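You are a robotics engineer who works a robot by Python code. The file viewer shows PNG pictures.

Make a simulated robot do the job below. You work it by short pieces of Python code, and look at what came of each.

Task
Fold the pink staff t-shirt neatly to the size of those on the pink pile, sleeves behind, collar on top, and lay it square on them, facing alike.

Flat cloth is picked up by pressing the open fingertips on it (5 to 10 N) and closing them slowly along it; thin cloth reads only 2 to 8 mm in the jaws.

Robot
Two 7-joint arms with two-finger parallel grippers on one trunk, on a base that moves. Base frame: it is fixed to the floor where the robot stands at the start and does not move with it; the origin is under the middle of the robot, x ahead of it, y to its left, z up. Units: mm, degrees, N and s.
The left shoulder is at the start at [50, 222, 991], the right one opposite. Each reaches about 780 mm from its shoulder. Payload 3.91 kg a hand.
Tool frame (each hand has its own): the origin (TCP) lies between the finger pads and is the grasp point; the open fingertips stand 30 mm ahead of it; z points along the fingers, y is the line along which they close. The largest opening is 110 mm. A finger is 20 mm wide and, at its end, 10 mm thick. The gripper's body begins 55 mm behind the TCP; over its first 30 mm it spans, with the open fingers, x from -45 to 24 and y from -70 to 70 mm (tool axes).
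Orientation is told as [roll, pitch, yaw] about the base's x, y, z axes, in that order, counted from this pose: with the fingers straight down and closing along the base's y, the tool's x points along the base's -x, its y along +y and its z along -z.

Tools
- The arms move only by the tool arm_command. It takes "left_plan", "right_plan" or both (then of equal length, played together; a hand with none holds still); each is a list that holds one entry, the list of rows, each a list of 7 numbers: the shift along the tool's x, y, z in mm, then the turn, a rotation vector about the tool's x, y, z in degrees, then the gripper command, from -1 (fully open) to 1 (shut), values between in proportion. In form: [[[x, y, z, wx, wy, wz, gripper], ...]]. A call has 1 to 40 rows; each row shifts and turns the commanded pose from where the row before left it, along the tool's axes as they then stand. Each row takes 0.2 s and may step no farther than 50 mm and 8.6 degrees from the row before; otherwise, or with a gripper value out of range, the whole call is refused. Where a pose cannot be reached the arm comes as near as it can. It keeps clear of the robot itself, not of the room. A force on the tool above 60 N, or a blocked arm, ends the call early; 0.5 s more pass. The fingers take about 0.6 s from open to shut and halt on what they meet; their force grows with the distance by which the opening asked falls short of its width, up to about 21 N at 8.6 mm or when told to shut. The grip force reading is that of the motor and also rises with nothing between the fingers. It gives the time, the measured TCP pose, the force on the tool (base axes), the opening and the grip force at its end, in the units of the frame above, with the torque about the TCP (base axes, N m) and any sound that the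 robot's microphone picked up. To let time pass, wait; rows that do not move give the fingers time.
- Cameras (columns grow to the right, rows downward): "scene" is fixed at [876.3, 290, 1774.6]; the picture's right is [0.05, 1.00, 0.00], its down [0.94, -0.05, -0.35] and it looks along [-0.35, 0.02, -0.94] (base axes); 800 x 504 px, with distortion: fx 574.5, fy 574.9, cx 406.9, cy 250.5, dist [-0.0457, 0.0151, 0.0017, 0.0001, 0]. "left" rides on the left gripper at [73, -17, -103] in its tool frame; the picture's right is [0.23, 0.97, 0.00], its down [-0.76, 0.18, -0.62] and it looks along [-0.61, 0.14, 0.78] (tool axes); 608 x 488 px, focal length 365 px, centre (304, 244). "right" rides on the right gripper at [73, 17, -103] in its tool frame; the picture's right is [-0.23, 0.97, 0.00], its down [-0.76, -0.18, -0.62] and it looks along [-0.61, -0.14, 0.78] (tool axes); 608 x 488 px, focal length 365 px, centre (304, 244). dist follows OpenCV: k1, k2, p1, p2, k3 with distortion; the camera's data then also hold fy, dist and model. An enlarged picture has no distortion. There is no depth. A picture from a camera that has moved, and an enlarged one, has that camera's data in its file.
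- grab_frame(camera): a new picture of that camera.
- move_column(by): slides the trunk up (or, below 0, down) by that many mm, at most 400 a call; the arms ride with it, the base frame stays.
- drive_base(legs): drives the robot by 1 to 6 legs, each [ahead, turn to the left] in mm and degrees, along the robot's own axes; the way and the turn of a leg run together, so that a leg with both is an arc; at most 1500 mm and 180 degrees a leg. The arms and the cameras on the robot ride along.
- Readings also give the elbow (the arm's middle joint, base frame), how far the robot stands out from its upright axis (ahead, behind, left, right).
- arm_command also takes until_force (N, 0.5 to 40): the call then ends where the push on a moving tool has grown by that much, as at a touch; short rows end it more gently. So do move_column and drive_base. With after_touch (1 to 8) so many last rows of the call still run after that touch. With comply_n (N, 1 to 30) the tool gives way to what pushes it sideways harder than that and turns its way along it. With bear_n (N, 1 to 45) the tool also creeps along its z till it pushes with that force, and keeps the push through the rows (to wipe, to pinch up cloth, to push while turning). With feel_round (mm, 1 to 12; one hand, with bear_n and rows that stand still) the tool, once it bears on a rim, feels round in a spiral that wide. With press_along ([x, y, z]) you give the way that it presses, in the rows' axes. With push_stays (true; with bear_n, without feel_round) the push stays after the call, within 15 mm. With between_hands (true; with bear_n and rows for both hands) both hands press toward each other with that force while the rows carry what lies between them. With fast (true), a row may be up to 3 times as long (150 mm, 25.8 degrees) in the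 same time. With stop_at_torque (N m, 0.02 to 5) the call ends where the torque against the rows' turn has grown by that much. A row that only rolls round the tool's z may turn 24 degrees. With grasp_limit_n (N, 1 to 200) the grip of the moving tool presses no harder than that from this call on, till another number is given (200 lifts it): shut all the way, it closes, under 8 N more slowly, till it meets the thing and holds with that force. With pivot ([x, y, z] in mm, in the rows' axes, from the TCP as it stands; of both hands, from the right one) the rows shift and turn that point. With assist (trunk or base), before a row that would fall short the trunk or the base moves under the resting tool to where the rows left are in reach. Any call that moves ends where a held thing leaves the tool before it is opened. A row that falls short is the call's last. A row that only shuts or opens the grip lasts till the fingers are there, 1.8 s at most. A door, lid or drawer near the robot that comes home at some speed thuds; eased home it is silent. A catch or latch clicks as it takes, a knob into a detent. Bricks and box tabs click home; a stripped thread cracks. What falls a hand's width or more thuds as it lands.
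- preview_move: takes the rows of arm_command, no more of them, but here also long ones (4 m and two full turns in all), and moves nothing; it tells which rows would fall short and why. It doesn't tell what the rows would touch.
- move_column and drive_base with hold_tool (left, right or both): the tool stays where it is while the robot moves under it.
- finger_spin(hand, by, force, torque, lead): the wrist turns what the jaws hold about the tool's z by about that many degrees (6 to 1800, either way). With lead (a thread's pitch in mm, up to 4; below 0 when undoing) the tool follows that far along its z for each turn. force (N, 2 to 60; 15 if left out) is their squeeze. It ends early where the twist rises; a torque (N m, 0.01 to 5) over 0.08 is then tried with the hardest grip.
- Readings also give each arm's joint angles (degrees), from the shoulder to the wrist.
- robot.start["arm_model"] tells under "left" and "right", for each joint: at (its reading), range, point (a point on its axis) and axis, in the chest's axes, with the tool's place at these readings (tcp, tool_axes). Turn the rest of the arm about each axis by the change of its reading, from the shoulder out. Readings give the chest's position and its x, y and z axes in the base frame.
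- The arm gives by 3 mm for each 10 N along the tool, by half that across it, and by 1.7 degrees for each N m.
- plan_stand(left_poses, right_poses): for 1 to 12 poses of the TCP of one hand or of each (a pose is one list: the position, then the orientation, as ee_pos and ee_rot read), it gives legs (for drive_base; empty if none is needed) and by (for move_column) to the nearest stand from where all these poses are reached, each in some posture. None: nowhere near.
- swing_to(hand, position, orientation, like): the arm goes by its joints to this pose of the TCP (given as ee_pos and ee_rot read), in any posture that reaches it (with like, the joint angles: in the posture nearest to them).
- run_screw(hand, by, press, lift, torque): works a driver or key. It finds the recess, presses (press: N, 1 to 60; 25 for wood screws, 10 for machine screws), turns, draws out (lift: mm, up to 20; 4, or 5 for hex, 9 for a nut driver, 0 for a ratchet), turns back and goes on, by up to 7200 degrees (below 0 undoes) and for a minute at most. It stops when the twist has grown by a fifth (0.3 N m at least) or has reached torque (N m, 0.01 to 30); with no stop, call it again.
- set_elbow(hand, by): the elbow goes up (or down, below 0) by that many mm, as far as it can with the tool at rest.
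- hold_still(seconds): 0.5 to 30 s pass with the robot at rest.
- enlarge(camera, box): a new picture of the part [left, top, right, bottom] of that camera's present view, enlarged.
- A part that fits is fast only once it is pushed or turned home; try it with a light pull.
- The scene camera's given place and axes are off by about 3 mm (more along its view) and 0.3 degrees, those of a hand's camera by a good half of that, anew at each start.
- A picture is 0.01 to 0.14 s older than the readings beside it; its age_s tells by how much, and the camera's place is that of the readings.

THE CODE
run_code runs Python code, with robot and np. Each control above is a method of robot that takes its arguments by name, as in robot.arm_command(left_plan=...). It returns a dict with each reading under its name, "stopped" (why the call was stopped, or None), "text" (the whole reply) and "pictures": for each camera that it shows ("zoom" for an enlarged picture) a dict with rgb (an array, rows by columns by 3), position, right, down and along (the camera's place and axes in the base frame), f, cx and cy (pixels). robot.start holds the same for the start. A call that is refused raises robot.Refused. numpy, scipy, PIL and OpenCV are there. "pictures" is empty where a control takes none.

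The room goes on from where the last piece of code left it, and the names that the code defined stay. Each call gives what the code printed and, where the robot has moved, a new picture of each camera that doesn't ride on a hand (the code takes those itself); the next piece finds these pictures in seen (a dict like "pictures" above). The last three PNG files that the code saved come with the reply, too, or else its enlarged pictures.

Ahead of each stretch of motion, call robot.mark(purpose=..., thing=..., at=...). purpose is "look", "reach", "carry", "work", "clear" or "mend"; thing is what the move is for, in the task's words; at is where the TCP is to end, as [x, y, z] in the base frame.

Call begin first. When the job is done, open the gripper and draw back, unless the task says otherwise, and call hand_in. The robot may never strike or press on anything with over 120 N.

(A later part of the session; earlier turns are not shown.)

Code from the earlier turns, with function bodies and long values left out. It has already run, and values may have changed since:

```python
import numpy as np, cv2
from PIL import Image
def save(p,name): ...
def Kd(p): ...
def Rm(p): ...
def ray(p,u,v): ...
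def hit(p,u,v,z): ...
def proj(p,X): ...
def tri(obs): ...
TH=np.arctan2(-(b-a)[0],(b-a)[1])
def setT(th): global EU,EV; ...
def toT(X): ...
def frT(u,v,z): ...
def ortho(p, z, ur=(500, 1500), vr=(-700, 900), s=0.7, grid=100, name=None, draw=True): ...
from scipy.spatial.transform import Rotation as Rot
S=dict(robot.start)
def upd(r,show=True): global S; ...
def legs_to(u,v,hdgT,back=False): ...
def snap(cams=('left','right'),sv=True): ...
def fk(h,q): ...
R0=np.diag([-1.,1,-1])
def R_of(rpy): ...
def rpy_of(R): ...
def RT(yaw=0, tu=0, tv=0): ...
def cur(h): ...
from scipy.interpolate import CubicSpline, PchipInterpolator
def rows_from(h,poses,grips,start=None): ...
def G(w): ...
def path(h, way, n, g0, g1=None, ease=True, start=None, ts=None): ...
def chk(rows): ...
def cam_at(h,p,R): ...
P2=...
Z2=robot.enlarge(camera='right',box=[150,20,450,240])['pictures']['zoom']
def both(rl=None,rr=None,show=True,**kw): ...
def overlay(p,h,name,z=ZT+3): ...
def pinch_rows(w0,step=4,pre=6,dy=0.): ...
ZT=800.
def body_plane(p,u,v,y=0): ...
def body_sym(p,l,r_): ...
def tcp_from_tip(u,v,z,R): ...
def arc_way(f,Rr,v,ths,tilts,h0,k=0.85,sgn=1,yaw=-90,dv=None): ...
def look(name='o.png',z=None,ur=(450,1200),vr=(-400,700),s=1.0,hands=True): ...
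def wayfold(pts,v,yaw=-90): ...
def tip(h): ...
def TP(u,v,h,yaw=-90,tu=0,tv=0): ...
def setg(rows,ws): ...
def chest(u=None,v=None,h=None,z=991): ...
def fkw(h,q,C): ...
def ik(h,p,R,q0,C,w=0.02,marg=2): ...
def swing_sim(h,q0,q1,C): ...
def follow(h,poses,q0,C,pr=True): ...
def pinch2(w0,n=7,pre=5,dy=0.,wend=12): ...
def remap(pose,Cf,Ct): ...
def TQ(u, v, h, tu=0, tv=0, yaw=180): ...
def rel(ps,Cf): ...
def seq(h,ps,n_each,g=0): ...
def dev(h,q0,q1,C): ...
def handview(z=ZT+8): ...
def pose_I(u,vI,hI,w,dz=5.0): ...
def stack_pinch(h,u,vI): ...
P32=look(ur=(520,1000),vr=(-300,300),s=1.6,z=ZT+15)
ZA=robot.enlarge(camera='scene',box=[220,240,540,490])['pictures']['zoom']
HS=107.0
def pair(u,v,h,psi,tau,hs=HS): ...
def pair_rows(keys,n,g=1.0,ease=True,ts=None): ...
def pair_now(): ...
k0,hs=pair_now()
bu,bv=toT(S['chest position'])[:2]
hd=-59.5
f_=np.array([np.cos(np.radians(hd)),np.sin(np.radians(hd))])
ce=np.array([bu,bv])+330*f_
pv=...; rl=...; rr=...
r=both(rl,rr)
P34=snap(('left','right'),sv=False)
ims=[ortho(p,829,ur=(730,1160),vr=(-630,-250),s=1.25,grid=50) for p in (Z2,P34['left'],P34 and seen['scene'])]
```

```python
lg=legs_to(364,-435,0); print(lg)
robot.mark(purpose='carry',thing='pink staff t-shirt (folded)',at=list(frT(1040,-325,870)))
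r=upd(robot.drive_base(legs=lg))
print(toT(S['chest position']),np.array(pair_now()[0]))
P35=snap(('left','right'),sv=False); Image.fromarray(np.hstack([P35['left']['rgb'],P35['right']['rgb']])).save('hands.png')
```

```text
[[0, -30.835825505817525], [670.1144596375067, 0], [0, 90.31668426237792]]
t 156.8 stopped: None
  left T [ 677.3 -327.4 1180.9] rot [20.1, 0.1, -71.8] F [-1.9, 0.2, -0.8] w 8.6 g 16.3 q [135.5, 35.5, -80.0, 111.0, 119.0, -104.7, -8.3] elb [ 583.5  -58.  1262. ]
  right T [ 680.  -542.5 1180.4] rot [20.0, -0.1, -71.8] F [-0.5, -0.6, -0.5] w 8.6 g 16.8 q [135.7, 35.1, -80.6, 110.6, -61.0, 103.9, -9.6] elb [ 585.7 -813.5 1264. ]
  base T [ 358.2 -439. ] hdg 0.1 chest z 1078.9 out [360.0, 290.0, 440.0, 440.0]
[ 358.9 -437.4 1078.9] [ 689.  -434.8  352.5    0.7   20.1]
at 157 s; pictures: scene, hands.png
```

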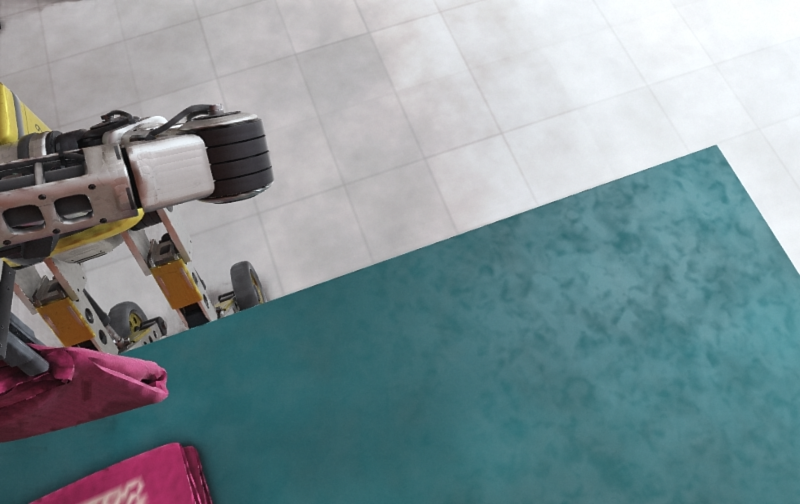

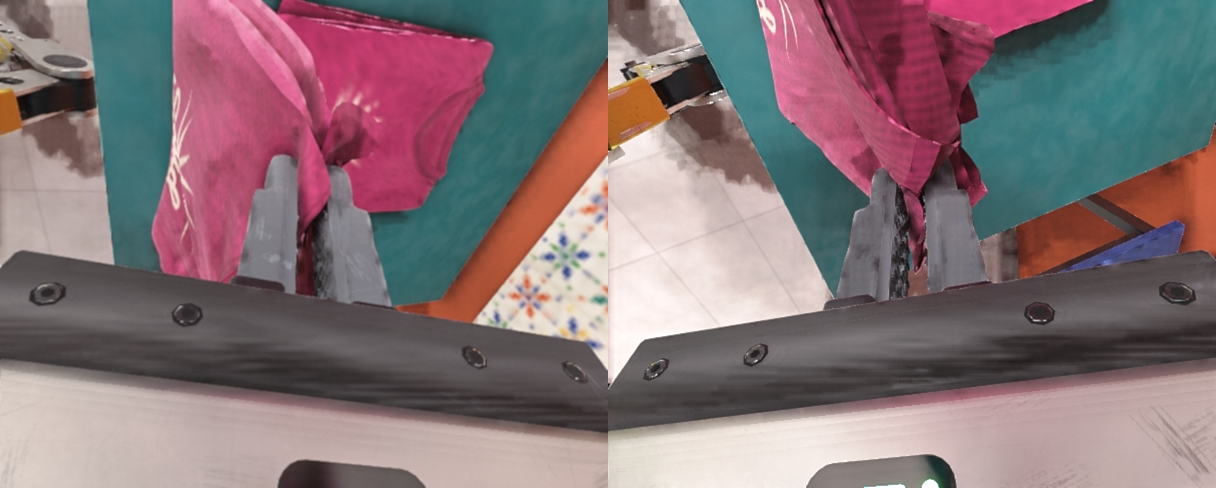

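```python
for nm,(u,v),(u2,v2) in (('farL',(492,45),(567,281)),('farR',(417,207),(358,419)),('tipL',(484,89),(535,321)),('tipR',(444,174),(421,394)),('nearL',(279,11),(178,103))):
    X,e=tri([(P35['left'],u,v),(Z2,u2,v2)]); print(nm,toT(hit(P35['left'],u,v,829))[:2],toT(X),e)
ortho(P35['left'],829,ur=(730,1160),vr=(-630,-250),s=1.8,grid=50,name='o.png')
Cn=chest(); cu,cv_=toT(S['chest position'])[:2]
k0,hs=pair_now(); print(hs)
def lay_keys(du=0):
    return [[800-du,-446,287,3.7,18],[860-du,-443,231,3.7,14],[930-du,-440,166,3.7,9],[990-du,-437,102,3.7,4],[1030-du,-435,62,3.7,0],[1044-du,-434,50,3.7,-3]]
rl,rr=pair_rows([k0]+lay_keys(104)+[[1064-104,-433,36,3.7,-4.5]],26)
print(chk(rl),robot.preview_move(left_plan=[rl],right_plan=[rr])['text'])
```

```text
farL [1086.9 -287.4] [1086.2 -286.8  831.7] [1.5, 1.5]
farR [1102.1 -563.6] [1114.5 -568.4  822.8] [4.2, 4.2]
tipL [1114.1 -344.4] [1127.9 -346.   819.2] [2.1, 2.1]
tipR [1124.8 -492. ] [1141.8 -498.3  817.3] [2.7, 2.7]
nearL [ 772.5 -307.1] [ 766.9 -305.8  840.5] [1.7, 1.7]
107.63109817370893
(32.0, 1.7) every row is in reach
at 161 s; pictures: scene, o.png
```

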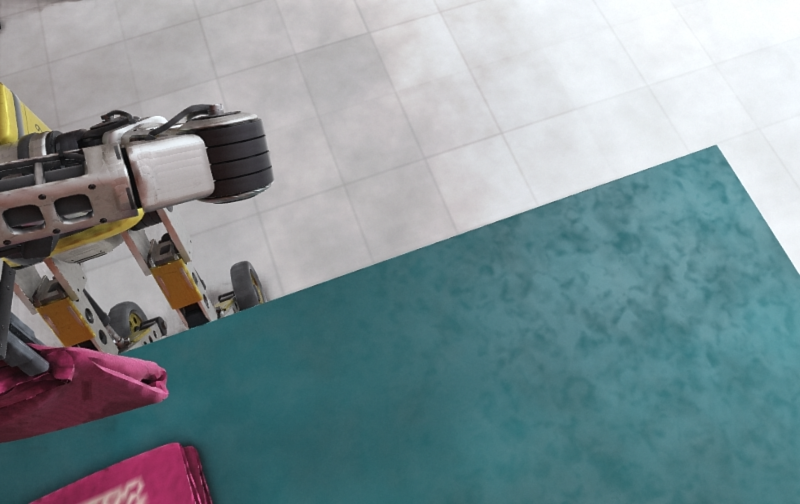

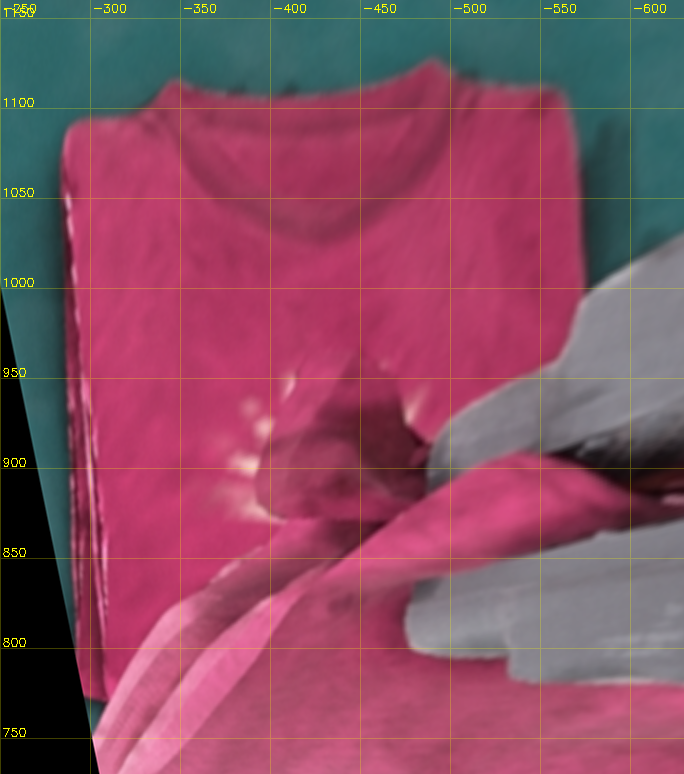

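```python
robot.mark(purpose='carry',thing='pink staff t-shirt (folded)',at=list(pair(1044,-434,50,3.7,-3)[0][0]))
r=upd(robot.drive_base(legs=[[102,0]])); assert r['stopped'] is None
k0,hs=pair_now(); print(np.array(k0),toT(S['chest position']))
K=lay_keys()
rl,rr=pair_rows([k0]+K[:4],16,ts=[0,0.8,1.8,2.8,3.8]); print(chk(rl))
r=both(rl,rr); assert r is not None
P36=look(ur=(680,1160),vr=(-660,-220),s=1.6,z=840)
```

```text
t 162.5 stopped: None
  left T [ 779.9 -327.1 1180.7] rot [20.1, 0.1, -71.8] F [-1.7, -0.5, -1.2] w 8.6 g 16.8 q [135.5, 35.4, -80.0, 111.1, 119.0, -104.7, -8.3] elb [ 685.4  -57.5 1262. ]
  right T [ 782.6 -542.1 1180.2] rot [20.0, -0.1, -71.8] F [1.5, -0.4, 0.3] w 8.6 g 17.3 q [135.7, 35.1, -80.6, 110.6, -61.0, 103.9, -9.6] elb [ 687.5 -813.1 1264. ]
  base T [ 462.6 -434.4] hdg -0.1 chest z 1078.9 out [360.0, 290.0, 440.0, 440.0]
[ 791.5 -434.5  352.3    0.7   20.1] [ 461.4 -437.  1078.9]
(28.5, 1.5)
t 166.3 stopped: None
  left T [ 980.9 -330.3  932.2] rot [4.2, 0.1, -68.9] F [-1.9, 0.4, -0.5] w 8.6 g 16.1 q [101.5, 24.6, -99.6, 80.6, 97.5, -85.0, -31.5] elb [ 784.9 -107.7 1132. ]
  right T [ 994.2 -544.1  931.8] rot [4.3, 0.0, -68.9] F [-0.3, -0.1, -0.3] w 8.4 g 16.5 q [100.3, 23.9, -98.3, 76.9, -83.2, 85.4, -41.1] elb [ 788.8 -761.1 1127. ]
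  base T [ 463.1 -434.5] hdg -0.1 chest z 1079.8 out [580.0, 290.0, 400.0, 390.0]
at 167 s; pictures: scene, o.png, hands.png
```

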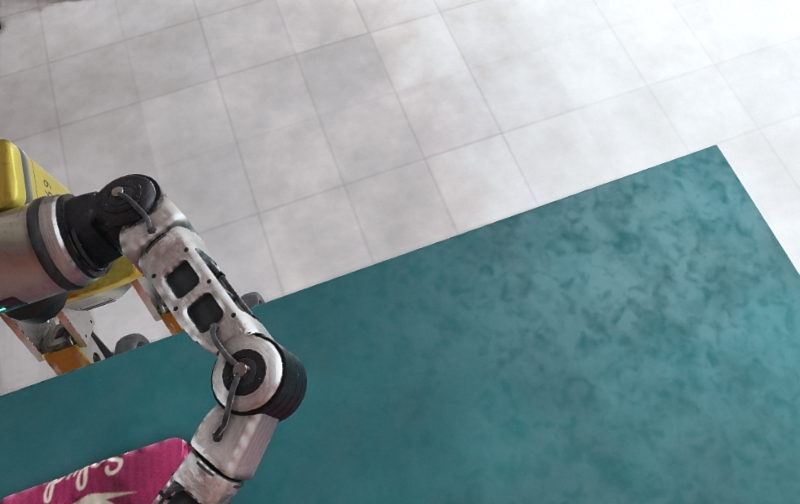

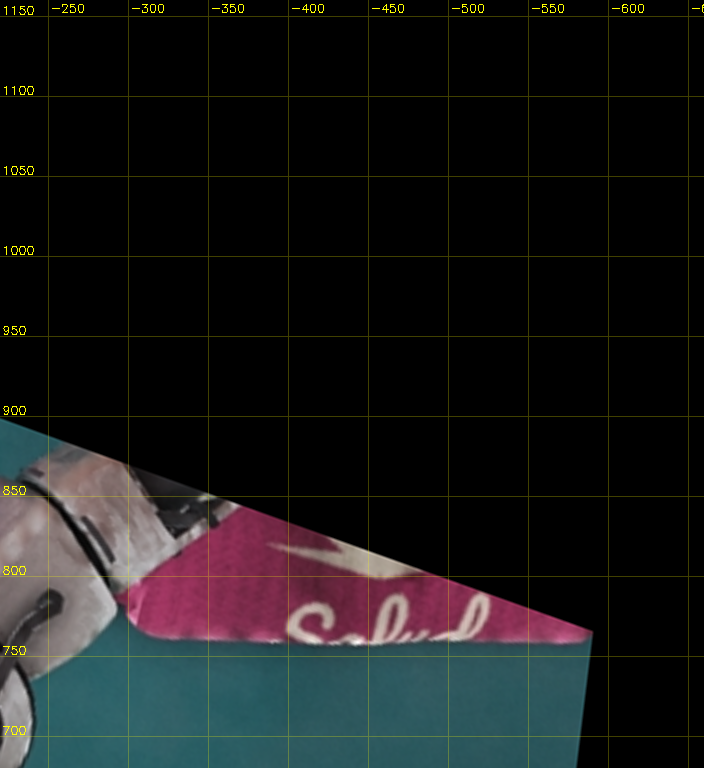

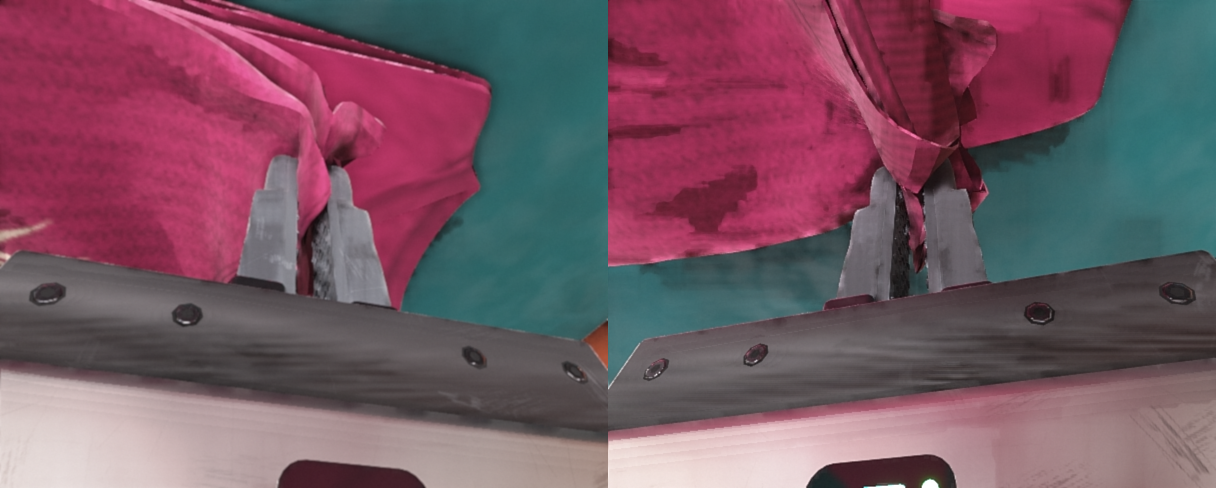

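```python
k0,hs=pair_now()
rl,rr=pair_rows([k0,[1026,-435,68,3.7,0],[1046,-434,50,3.7,-4]],8); print(chk(rl))
r=both(rl,rr); assert r is not None
P37=look(ur=(680,1160),vr=(-660,-220),s=1.6,z=840)
```

```text
(14.1, 1.3)
t 168.8 stopped: None
  left T [1039.6 -327.5  882.9] rot [-4.2, 0.0, -68.7] F [-3.9, -0.8, 5.7] w 8.9 g 16.7 q [92.5, 10.5, -98.8, 45.7, 100.3, -89.1, -51.7] elb [ 807.3 -179.8 1090. ]
  right T [1053.5 -540.2  883.6] rot [-4.5, 0.4, -68.5] F [-3.5, -1.3, 8.3] w 8.9 g 18.1 q [91.7, 5.2, -98.4, 35.1, -79.9, 90.7, -64.4] elb [ 810.3 -666.2 1086. ]
  base T [ 463.  -434.4] hdg -0.1 chest z 1080.0 out [660.0, 290.0, 320.0, 300.0]
at 169 s; pictures: scene, o.png, hands.png
```

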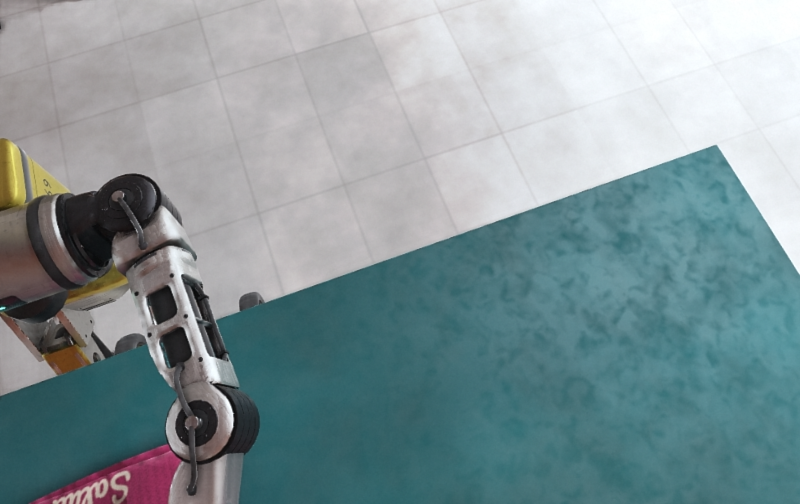

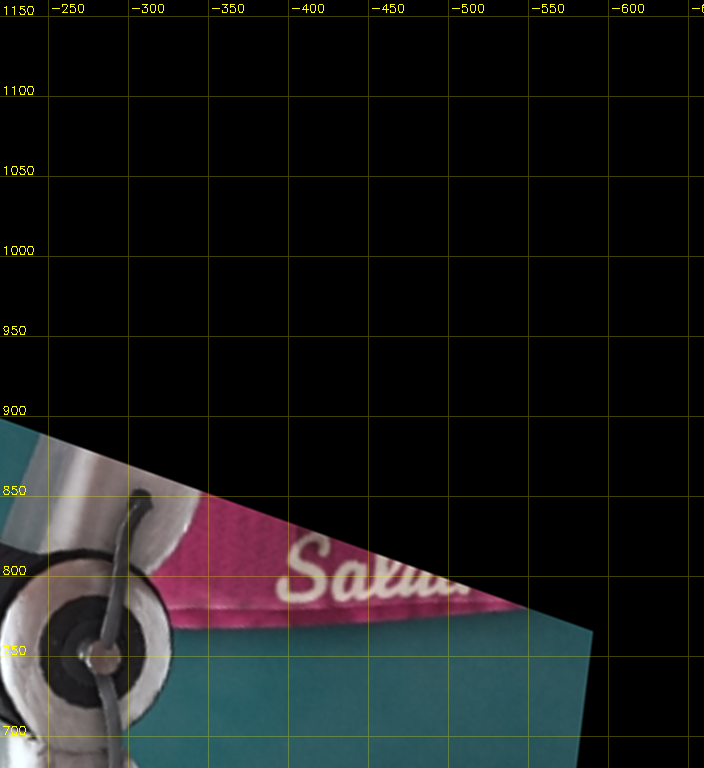

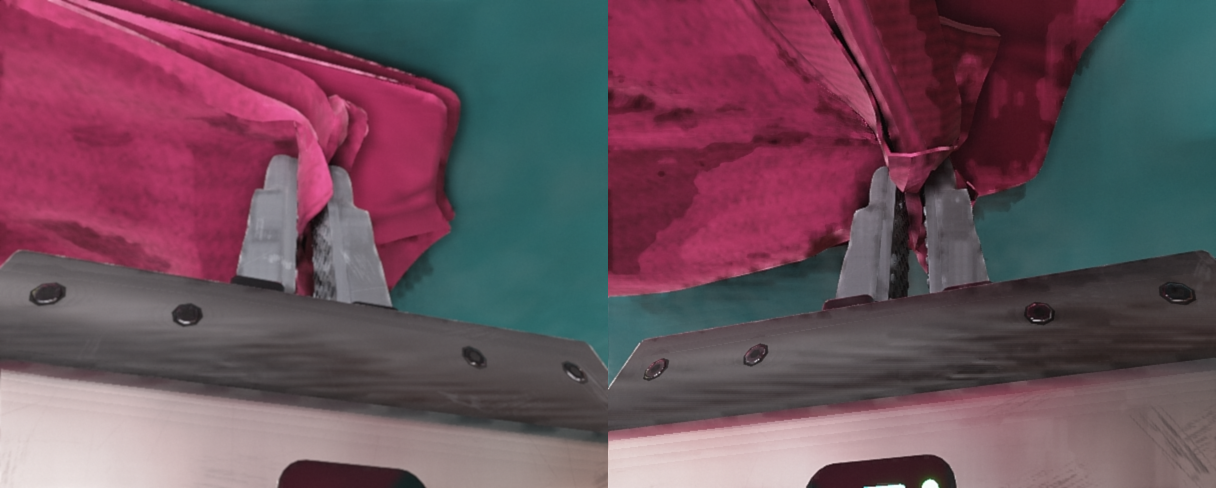

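```python
def unpinch(h,lean):
    p,R=cur(h); w0=S[h+'_width']; I=p+R@np.array([0,-w0/2,30.])
    ws=[14,20,26,32,38,44,50,54,54]; ph=[5.5,6.8,6.8,6.1,5.4,4.8,4.3,4.0,4.0]; poses=[]
    for i,(w,a) in enumerate(zip(ws,ph)):
        ln=lean*min(1,(i+1)/5)
        Rn=Rot.from_rotvec([0,0,np.radians(93.7)]).as_matrix()@TQ(0,0,0,tu=ln,tv=a)[1]
        poses.append((I+np.array([0,0,10*abs(np.sin(np.radians(ln)))+0.6*min(1,(i+1)/3)])-Rn@np.array([0,-w/2,30.]),Rn))
    return rows_from(h,poses,[G(w) for w in ws])
for lean in (0,8,12):
    rl=unpinch('left',0); rr=unpinch('right',lean); pv=robot.preview_move(left_plan=[rl],right_plan=[rr])['text']; print(lean,chk(rl),chk(rr),pv)
    if 'every row' in pv: break
assert 'every row' in pv
robot.mark(purpose='clear',thing='pink staff t-shirt (spread the pinch and let go)',at=list(frT(1062,-326,884)))
r=both(rl,rr)
print(tip('left'),tip('right'))
P38=look(ur=(680,1160),vr=(-660,-220),s=1.6,z=850)
```

```text
0 (3.7, 1.3) (3.7, 1.3) right hand would fall short: row 6 (row 6: the arm is stretched; short by 4.0 mm and 1.0 degrees; no clear posture reaches the last pose from here; it does with the base 100.0 mm ahead and 0.0 to the left; it does with the tool turned by [5.0, -14.0, 0.0] degrees about the base axes; with assist the robot looks for a place from which the rows are in reach)
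8 (3.7, 1.3) (3.7, 2.1) every row is in reach
t 175.4 stopped: None
  left T [1063.1 -325.9  879.8] rot [-4.1, 0.0, -68.7] F [-3.1, -1.0, 1.0] w 55.0 g 0.8 q [91.0, 3.1, -98.3, 29.4, 99.7, -90.4, -60.4] elb [ 809.2 -217.1 1082. ]
  right T [1076.5 -543.   880.9] rot [-4.0, 7.4, -69.7] F [-1.6, -1.4, 1.6] w 53.9 g 0.4 q [89.4, -3.7, -95.3, 10.8, -76.9, 90.9, -78.6] elb [ 808.3 -619.4 1075. ]
  base T [ 463.1 -434.5] hdg -0.1 chest z 1079.8 out [680.0, 290.0, 290.0, 290.0]
[1061.  -326.   849.9] [1074.2 -539.3  851.2]
at 176 s; pictures: scene, o.png, hands.png
```

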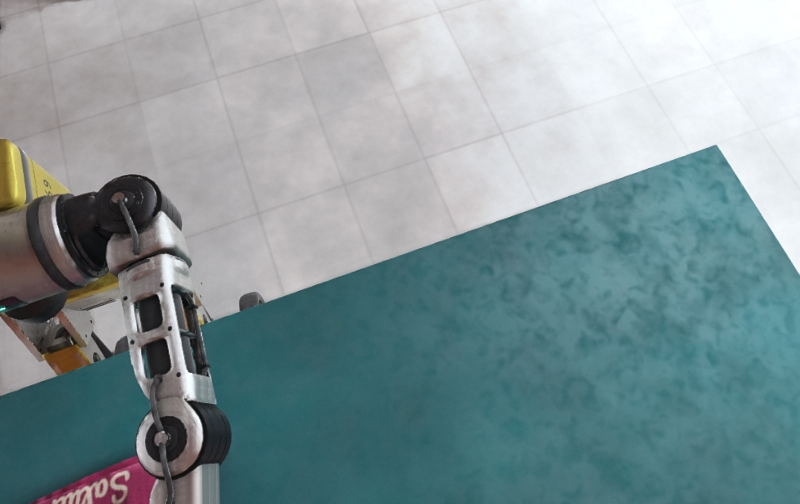

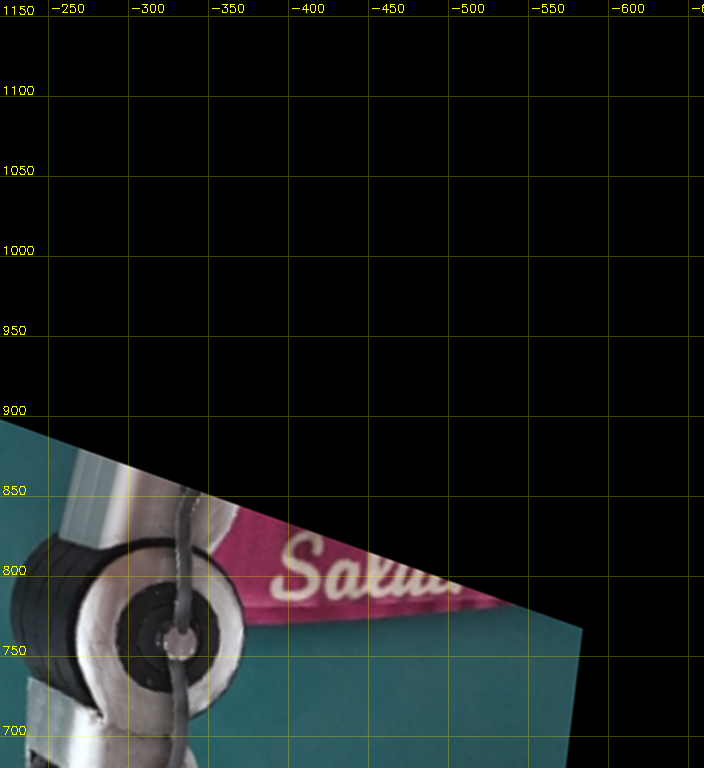

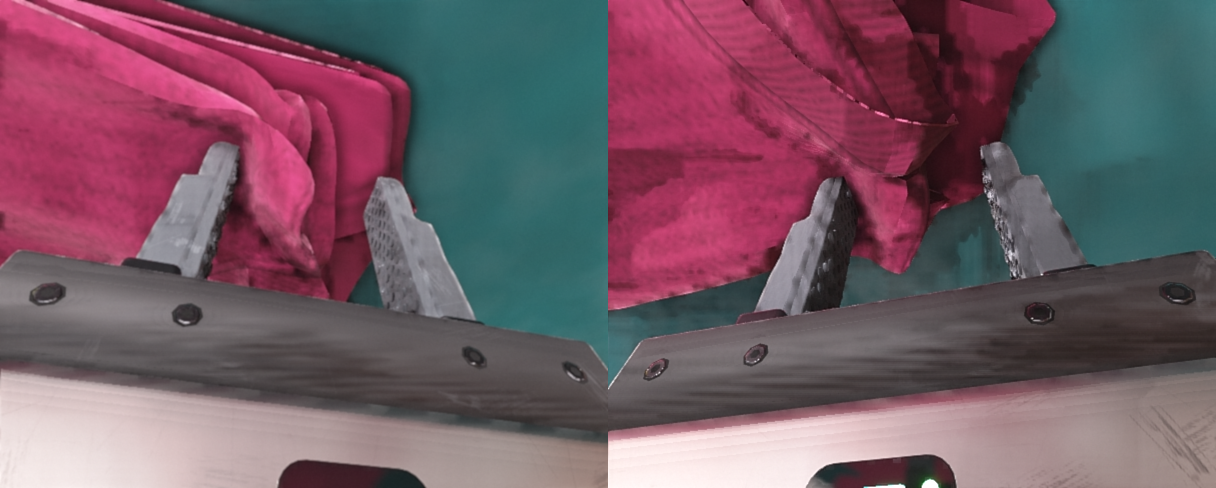

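```python
ZL=robot.enlarge(camera='left',box=[130,20,450,300])['pictures']['zoom']; save(ZL,'z1.png')
ZR=robot.enlarge(camera='right',box=[150,0,470,290])['pictures']['zoom']
g=(255*(ZR['rgb']/255.)**0.7).astype(np.uint8); Image.fromarray(g).save('z2.png')
for z in (825,835,845,860):
    print(z,'L pile corner',toT(hit(P38['left'],386,95,z))[:2],'hem',toT(hit(P38['left'],333,140,z))[:2],toT(hit(P38['left'],331,290,z))[:2],'shoulder',toT(hit(P38['left'],313,185,z))[:2],' R tip',toT(hit(P38['right'],349,120,z))[:2],'R corner',toT(hit(P38['right'],290,272,z))[:2])
X,e=tri([(P38['left'],383,92),(P35['left'],492,45),(P36['left'],487,88)]); print(toT(X),e)
```

```text
825 L pile corner [1084.1 -289. ] hem [1069.9 -314.1] [1100.7 -403.4] shoulder [1068.3 -338.7]  R tip [1094.9 -522.1] R corner [1052.8 -601.6]
835 L pile corner [1081.9 -286.8] hem [1068.6 -310.3] [1097.5 -394. ] shoulder [1067.1 -333.4]  R tip [1095.  -519.7] R corner [1055.5 -594.4]
845 L pile corner [1079.7 -284.6] hem [1067.3 -306.6] [1094.2 -384.7] shoulder [1065.9 -328.1]  R tip [1095.2 -517.3] R corner [1058.2 -587.2]
860 L pile corner [1076.5 -281.3] hem [1065.3 -300.9] [1089.4 -370.6] shoulder [1064.1 -320.2]  R tip [1095.5 -513.7] R corner [1062.3 -576.5]
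[1080.3 -285.9  834.9] [0.2, 1.1, 1.3]
at 176 s; pictures: z1.png, z2.png
```

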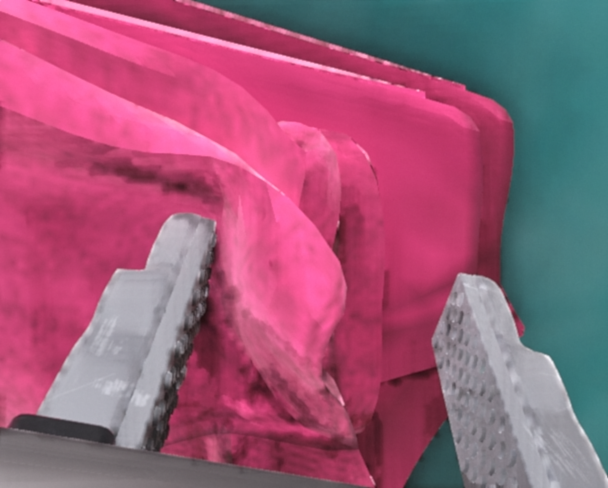

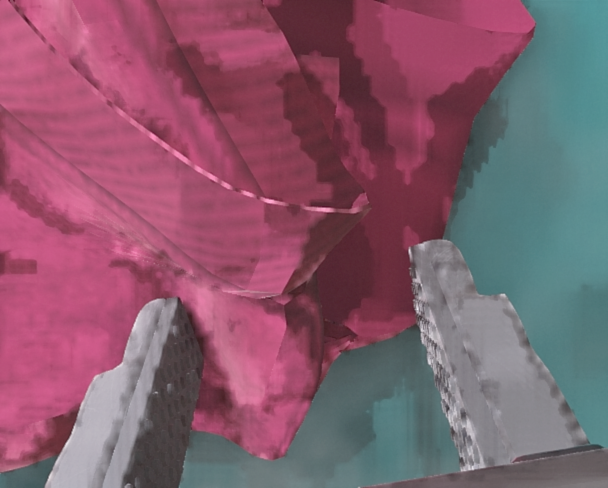

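```python
def TY(u,v,h,tu=0,tv=0,yaw=-86.3): return TP(u,v,h,yaw=yaw,tu=tu,tv=tv)
wl=[TY(1056,-325,90,tu=0),TY(1035,-270,140,tu=6,tv=-10)]; wr=[TY(1069,-538,90,tu=0,tv=5),TY(1045,-480,160,tu=6)]
rl=setg(path('left',wl,8,0),[55,55,70,90,110]); rr=setg(path('right',wr,8,0),[54,54,70,90,110]); print(chk(rl),chk(rr))
robot.mark(purpose='clear',thing='pink staff t-shirt (on the pile)',at=list(wl[-1][0]))
r=both(rl,rr); assert r is not None
P39=snap(('left','right'),sv=False); Image.fromarray(np.hstack([P39['left']['rgb'],P39['right']['rgb']])).save('hands.png')
a_=ortho(P39['left'],850,ur=(740,1160),vr=(-630,-250),s=1.6,grid=50); b_=ortho(P39['right'],850,ur=(740,1160),vr=(-630,-250),s=1.6,grid=50)
Image.fromarray(np.hstack([a_,b_])).save('o.png')
```

```text
(18.8, 2.7) (20.5, 2.0)
t 177.7 stopped: None
  left T [1032.9 -264.4  968.3] rot [5.3, -10.5, -69.3] F [-0.7, -0.3, -0.3] w 110.0 g 0.0 q [101.5, 31.3, -95.5, 67.9, 103.6, -83.3, -50.0] elb [ 770.5  -77.  1130. ]
  right T [1042.5 -480.4  989.4] rot [6.1, -0.2, -68.6] F [-1.4, -0.4, 0.4] w 110.0 g 0.1 q [103.5, 5.3, -95.9, 49.2, -80.8, 90.7, -50.2] elb [ 803. -666. 1147.]
  base T [ 463.1 -434.5] hdg -0.1 chest z 1079.6 out [650.0, 290.0, 420.0, 300.0]
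at 178 s; pictures: scene, hands.png, o.png
```

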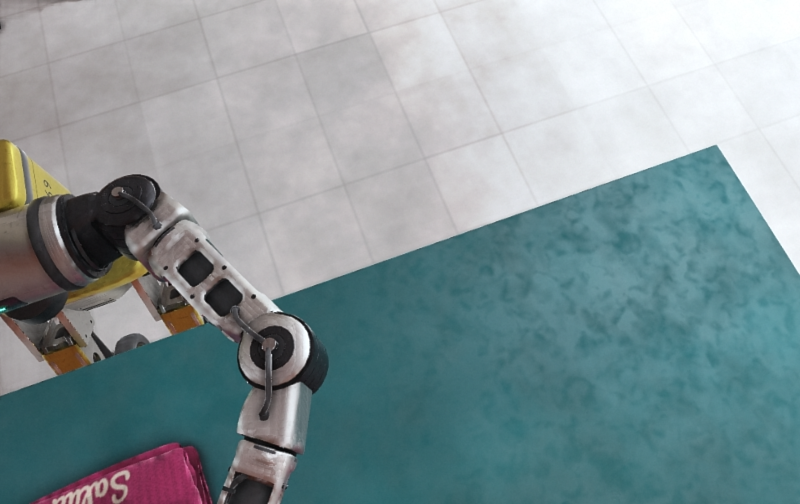

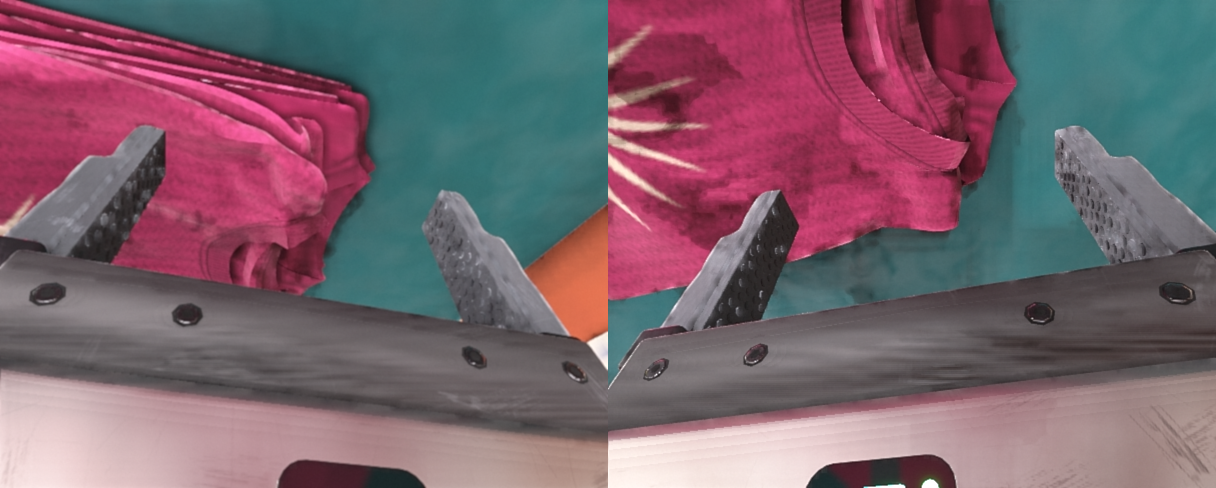

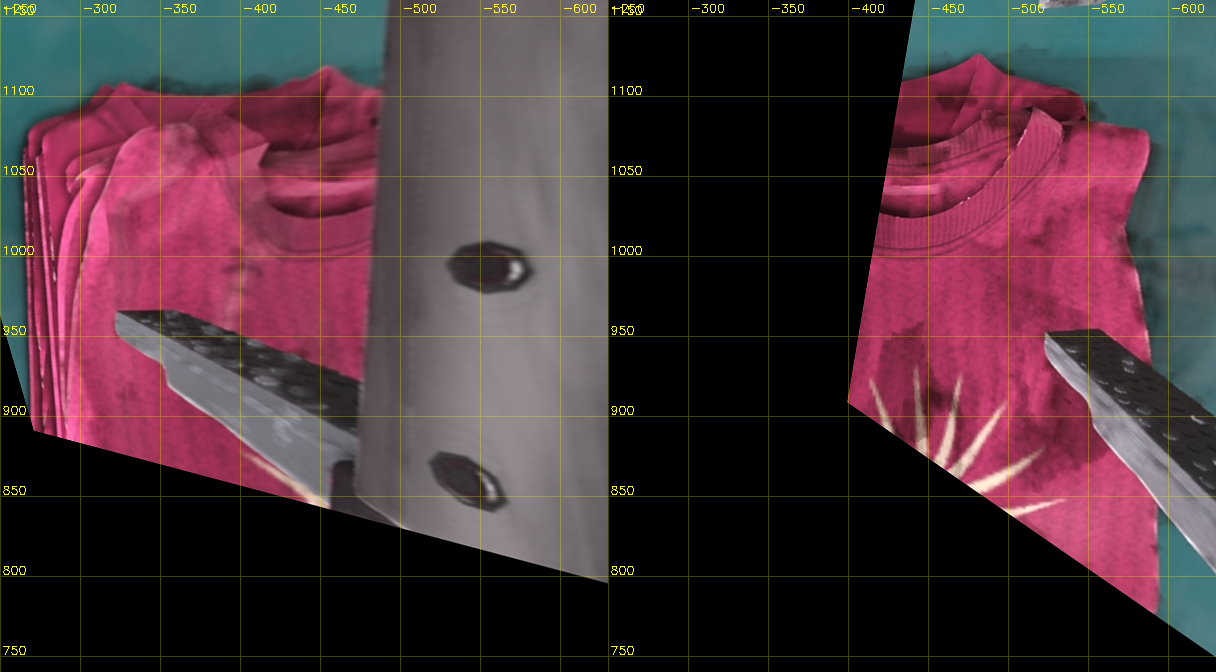

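```python
ZL=robot.enlarge(camera='left',box=[180,70,400,300])['pictures']['zoom']; save(ZL,'z1.png')
ZR=robot.enlarge(camera='right',box=[170,0,430,250])['pictures']['zoom']
g=(255*(ZR['rgb']/255.)**0.8).astype(np.uint8); Image.fromarray(g).save('z2.png')
ZS2=robot.enlarge(camera='scene',box=[20,400,240,504])['pictures']['zoom']; save(ZS2,'z3.png')
print(ZL['rgb'].shape,ZR['rgb'].shape)
```

```text
(488, 608, 3) (488, 608, 3)
at 178 s; pictures: z1.png, z2.png, z3.png
```

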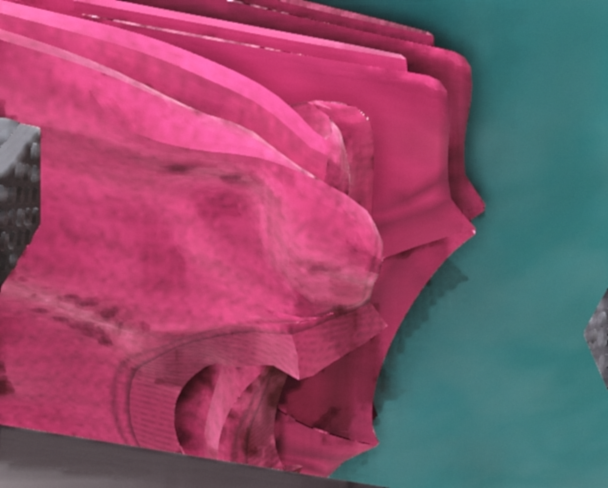

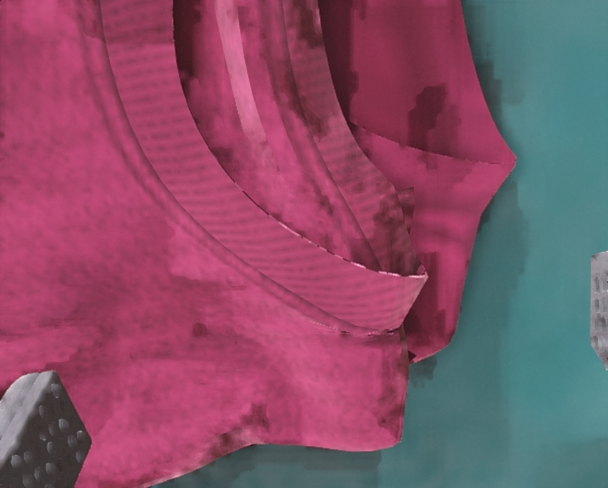

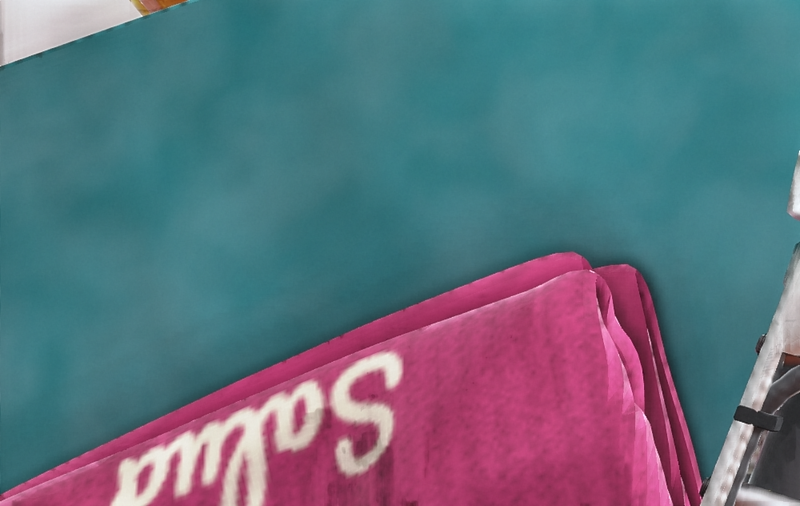

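```python
def o38(X,Y): return (115.6+X/1.743,20+Y/1.743)
for nm,a,b in (('hem corner',(368,113),(372,165)),('inner bend',(303,104),(281,122)),('ruck apex',(333,168),(300,200)),('shoulder',(378,240),(345,285)),('pile corner',(445,85),(476,125)),('pile tip',(476,232),None)):
    if b is None: print(nm,toT(hit(ZL,*a,830))); continue
    X,e=tri([(ZL,*a),(P38['left'],*o38(*b))]); print(nm,toT(X),e)
X,e=tri([(P39['right'],360,142),(P38['right'],349,120)]); print('R neck tip',toT(X),e)
X,e=tri([(P39['right'],349,228),(P38['right'],292,271)]); print('R shoulder corner',toT(X),e)
X,e=tri([(ZR,412,188),(P38['right'],330,34)]); print('R hem flap corner',toT(X),e)
X,e=tri([(ZR,516,161),(P38['right'],448,17)]); print('pile R tip',toT(X),e)
for z in (845,860,875): print(z,'L neck tip',toT(hit(ZL,386,325,z))[:2],'back neck',toT(hit(ZR,320,0,z))[:2],toT(hit(ZL,277,410,z))[:2],'front neck',toT(hit(ZR,174,30,z))[:2],toT(hit(ZL,176,410,z))[:2])
```

```text
hem corner [1063.4 -301.8  832.7] [0.3, 0.3]
inner bend [1040.6 -295.7  846.3] [1.2, 1.2]
ruck apex [1049.5 -300.9  868.5] [0.2, 0.2]
shoulder [1059.4 -298.7  899.6] [0.0, 0.0]
pile corner [1082.6 -285.4  834.5] [0.1, 0.1]
pile tip [1119.9 -340.2  830. ]
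R neck tip [1094.6 -518.8  841.1] [0.8, 0.8]
R shoulder corner [1071.9 -553.6  894. ] [1.5, 1.5]
R hem flap corner [1092.3 -486.9  841.5] [0.9, 0.9]
pile R tip [1136.1 -490.   822.7] [0.0, 0.0]
845 L neck tip [1097.5 -382.3] back neck [1069.3 -426.8] [1068.9 -446.8] front neck [1025.5 -426.9] [1025.3 -457.2]
860 L neck tip [1090.7 -367.6] back neck [1067.7 -425.6] [1064.1 -427.5] front neck [1026.6 -425.7] [1023.7 -437.1]
875 L neck tip [1083.8 -352.9] back neck [1066.1 -424.4] [1059.3 -408.2] front neck [1027.6 -424.5] [1022.  -417.1]
at 178 s; pictures: none, as the robot has not moved
```

```python
def TS(u,v,z,tilt,lean,psi=3.5):
    R=(Rot.from_rotvec([0,0,TH+np.radians(psi)])*Rot.from_rotvec(np.radians([0,-lean,0]))*Rot.from_rotvec(np.radians([tilt,0,0]))*Rot.from_rotvec([0,0,-np.pi/2])).as_matrix()@R0
    return (tcp_from_tip(u,v,z,R),R)
pl=TS(1058,-255,885,-42,16); pr=TS(1072,-640,895,55,22)
print(proj(cam_at('left',*pl),[frT(1055,-305,845),frT(1000,-305,850),frT(1110,-305,835)]).round(),proj(cam_at('right',*pr),[frT(1070,-570,845),frT(1010,-570,850),frT(1120,-570,835)]).round())
rl=setg(path('left',[pl],14,0),[110]); rr=setg(path('right',[TS(1060,-580,950,30,14),pr],14,0),[110]); print(chk(rl),chk(rr))
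print(robot.preview_move(left_plan=[rl+seq2 ] if False else [rl],right_plan=[rr])['text'])
# the drag that would follow
fl=path('left',[TS(1060,-315,841,-48,16),TS(1104,-312,841,-48,16)],10,0,start=pl); fr=path('right',[TS(1075,-558,841,55,22),TS(1120,-555,841,55,22)],10,0,start=pr)
print(robot.preview_move(left_plan=[rl+fl],right_plan=[rr+fr])['text'])
```

```text
[[270. 142.]
 [166. 153.]
 [359. 124.]] [[276. 117.]
 [169. 104.]
 [350. 132.]]
(6.2, 2.9) (17.4, 5.0)
every row is in reach
every row is in reach
at 178 s; pictures: scene
```

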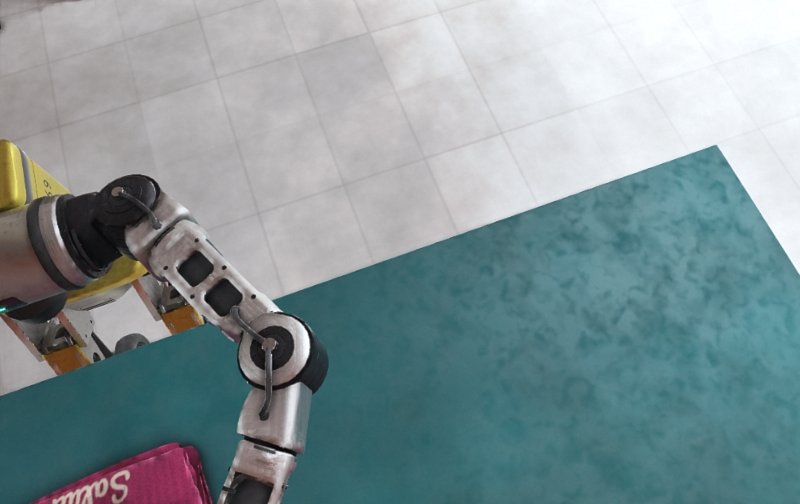

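```python
robot.mark(purpose='mend',thing='pink staff t-shirt (ruck at the hem)',at=list(TS(1060,-315,841,-48,16)[0]))
r=both(rl,rr); assert r is not None
P40=snap(('left','right'),sv=False); Image.fromarray(np.hstack([P40['left']['rgb'],P40['right']['rgb']])).save('hands.png')
ZL2=robot.enlarge(camera='left',box=[150,50,400,250])['pictures']['zoom']; save(ZL2,'z1.png')
ZR2=robot.enlarge(camera='right',box=[150,20,400,220])['pictures']['zoom']; save(ZR2,'z2.png')
```

```text
t 181.0 stopped: None
  left T [1050.8 -234.9  906.1] rot [21.5, -40.1, -83.4] F [0.2, -2.0, -0.6] w 110.0 g 0.1 q [80.1, 45.4, -80.1, 69.1, 118.1, -61.1, -79.5] elb [ 730.9  -16.3 1043. ]
  right T [1066.1 -664.9  910.7] rot [35.7, 49.2, -40.7] F [0.4, 0.3, -1.2] w 110.0 g 0.0 q [74.3, 40.0, -69.7, 48.3, -48.8, 74.5, -107.5] elb [ 745.5 -835.5 1020. ]
  base T [ 463.1 -434.5] hdg -0.1 chest z 1078.4 out [670.0, 290.0, 480.0, 470.0]
at 181 s; pictures: scene, hands.png, z1.png, z2.png
```

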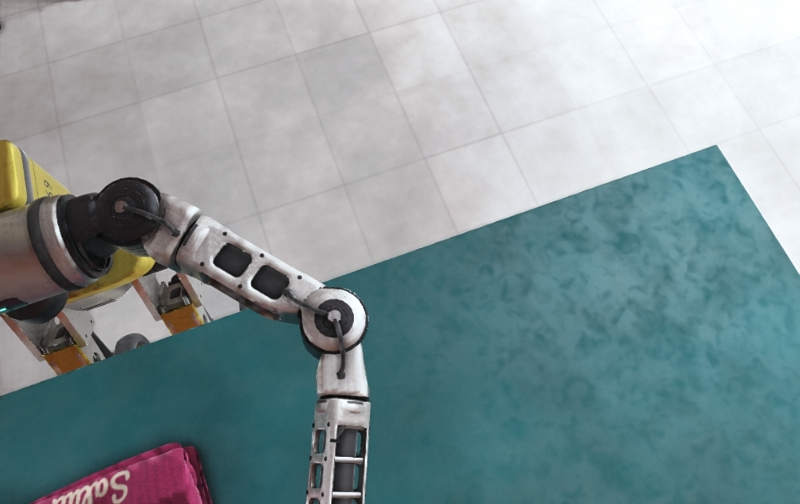

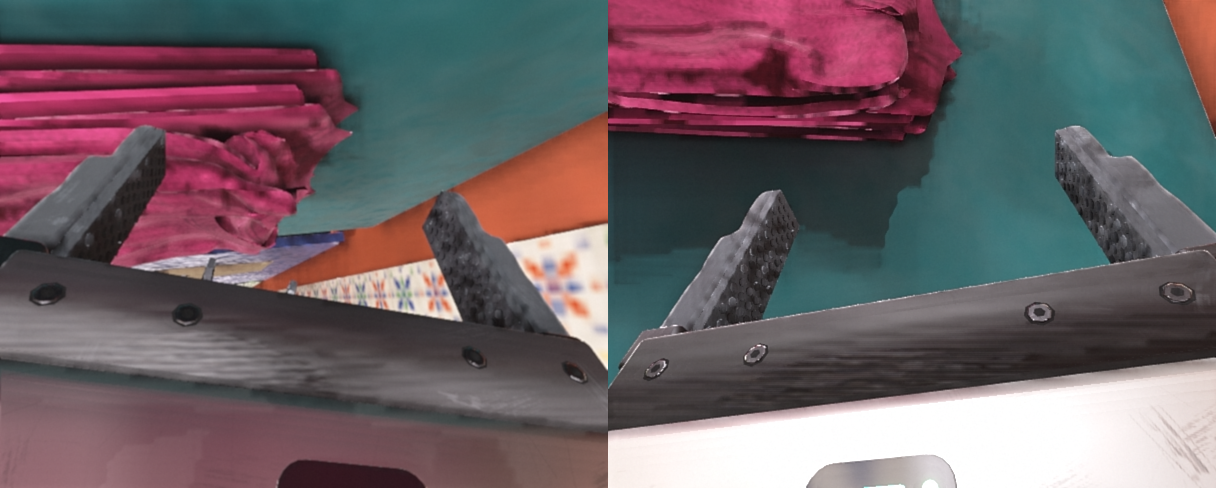

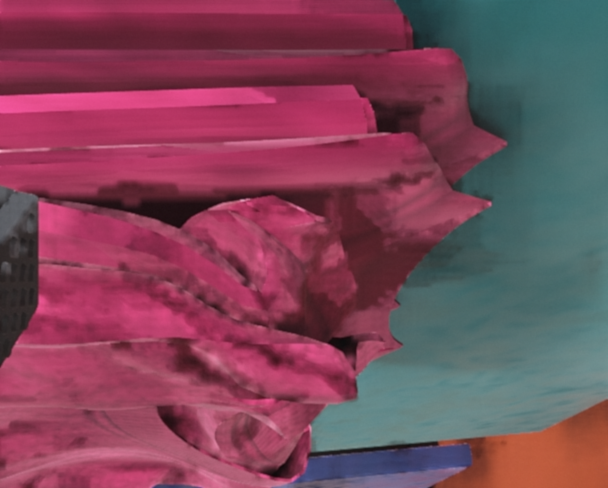

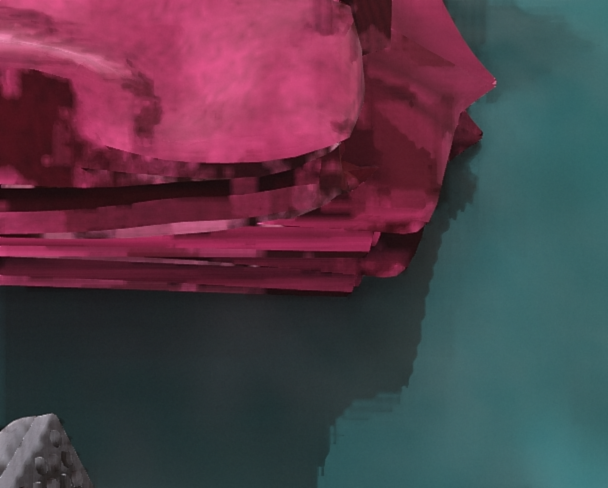

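```python
def side(p,v0,ur=(960,1140),zr=(800,910),s=5,gam=0.7,slope=0.061):
    W=int((ur[1]-ur[0])*s);H=int((zr[1]-zr[0])*s)
    jj,ii=np.meshgrid(np.arange(W),np.arange(H)); U=ur[0]+jj/s; Z=zr[1]-ii/s; V=v0+(U-1060)*slope
    X=U[...,None]*EU+V[...,None]*EV+Z[...,None]*np.array([0,0,1.])
    uv=proj(p,X.reshape(-1,3)).reshape(H,W,2).astype(np.float32)
    im=cv2.remap(p['rgb'],uv[...,0],uv[...,1],cv2.INTER_CUBIC); im=np.ascontiguousarray((255*(im/255.)**gam).astype(np.uint8))
    for u in range(ur[0],ur[1],20):
        x=int((u-ur[0])*s); cv2.line(im,(x,0),(x,10),(255,255,0),1); cv2.putText(im,str(u),(x+2,22),0,0.45,(255,255,0),1)
    for z in range(zr[0],zr[1],10):
        y=int((zr[1]-z)*s); cv2.line(im,(0,y),(10,y),(255,255,0),1); cv2.putText(im,str(z),(12,y+4),0,0.45,(255,255,0),1)
    return im
ZL3=robot.enlarge(camera='left',box=[180,90,340,220])['pictures']['zoom']
ZR3=robot.enlarge(camera='right',box=[190,20,350,150])['pictures']['zoom']
Image.fromarray(side(ZL2,-301)).save('z1.png'); Image.fromarray(side(ZR2,-570,gam=0.55)).save('z2.png')
g=ZR3['rgb'].astype(float)[...,0]; g=np.clip((g-30)/(220-30),0,1)**0.8*255
g2=ZL3['rgb'].astype(float)[::-1,:,0]; g2=np.clip((g2-60)/(250-60),0,1)*255
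Image.fromarray(np.hstack([g2,g]).astype(np.uint8)).save('z3.png')
```

```text
at 181 s; pictures: z1.png, z2.png, z3.png
```

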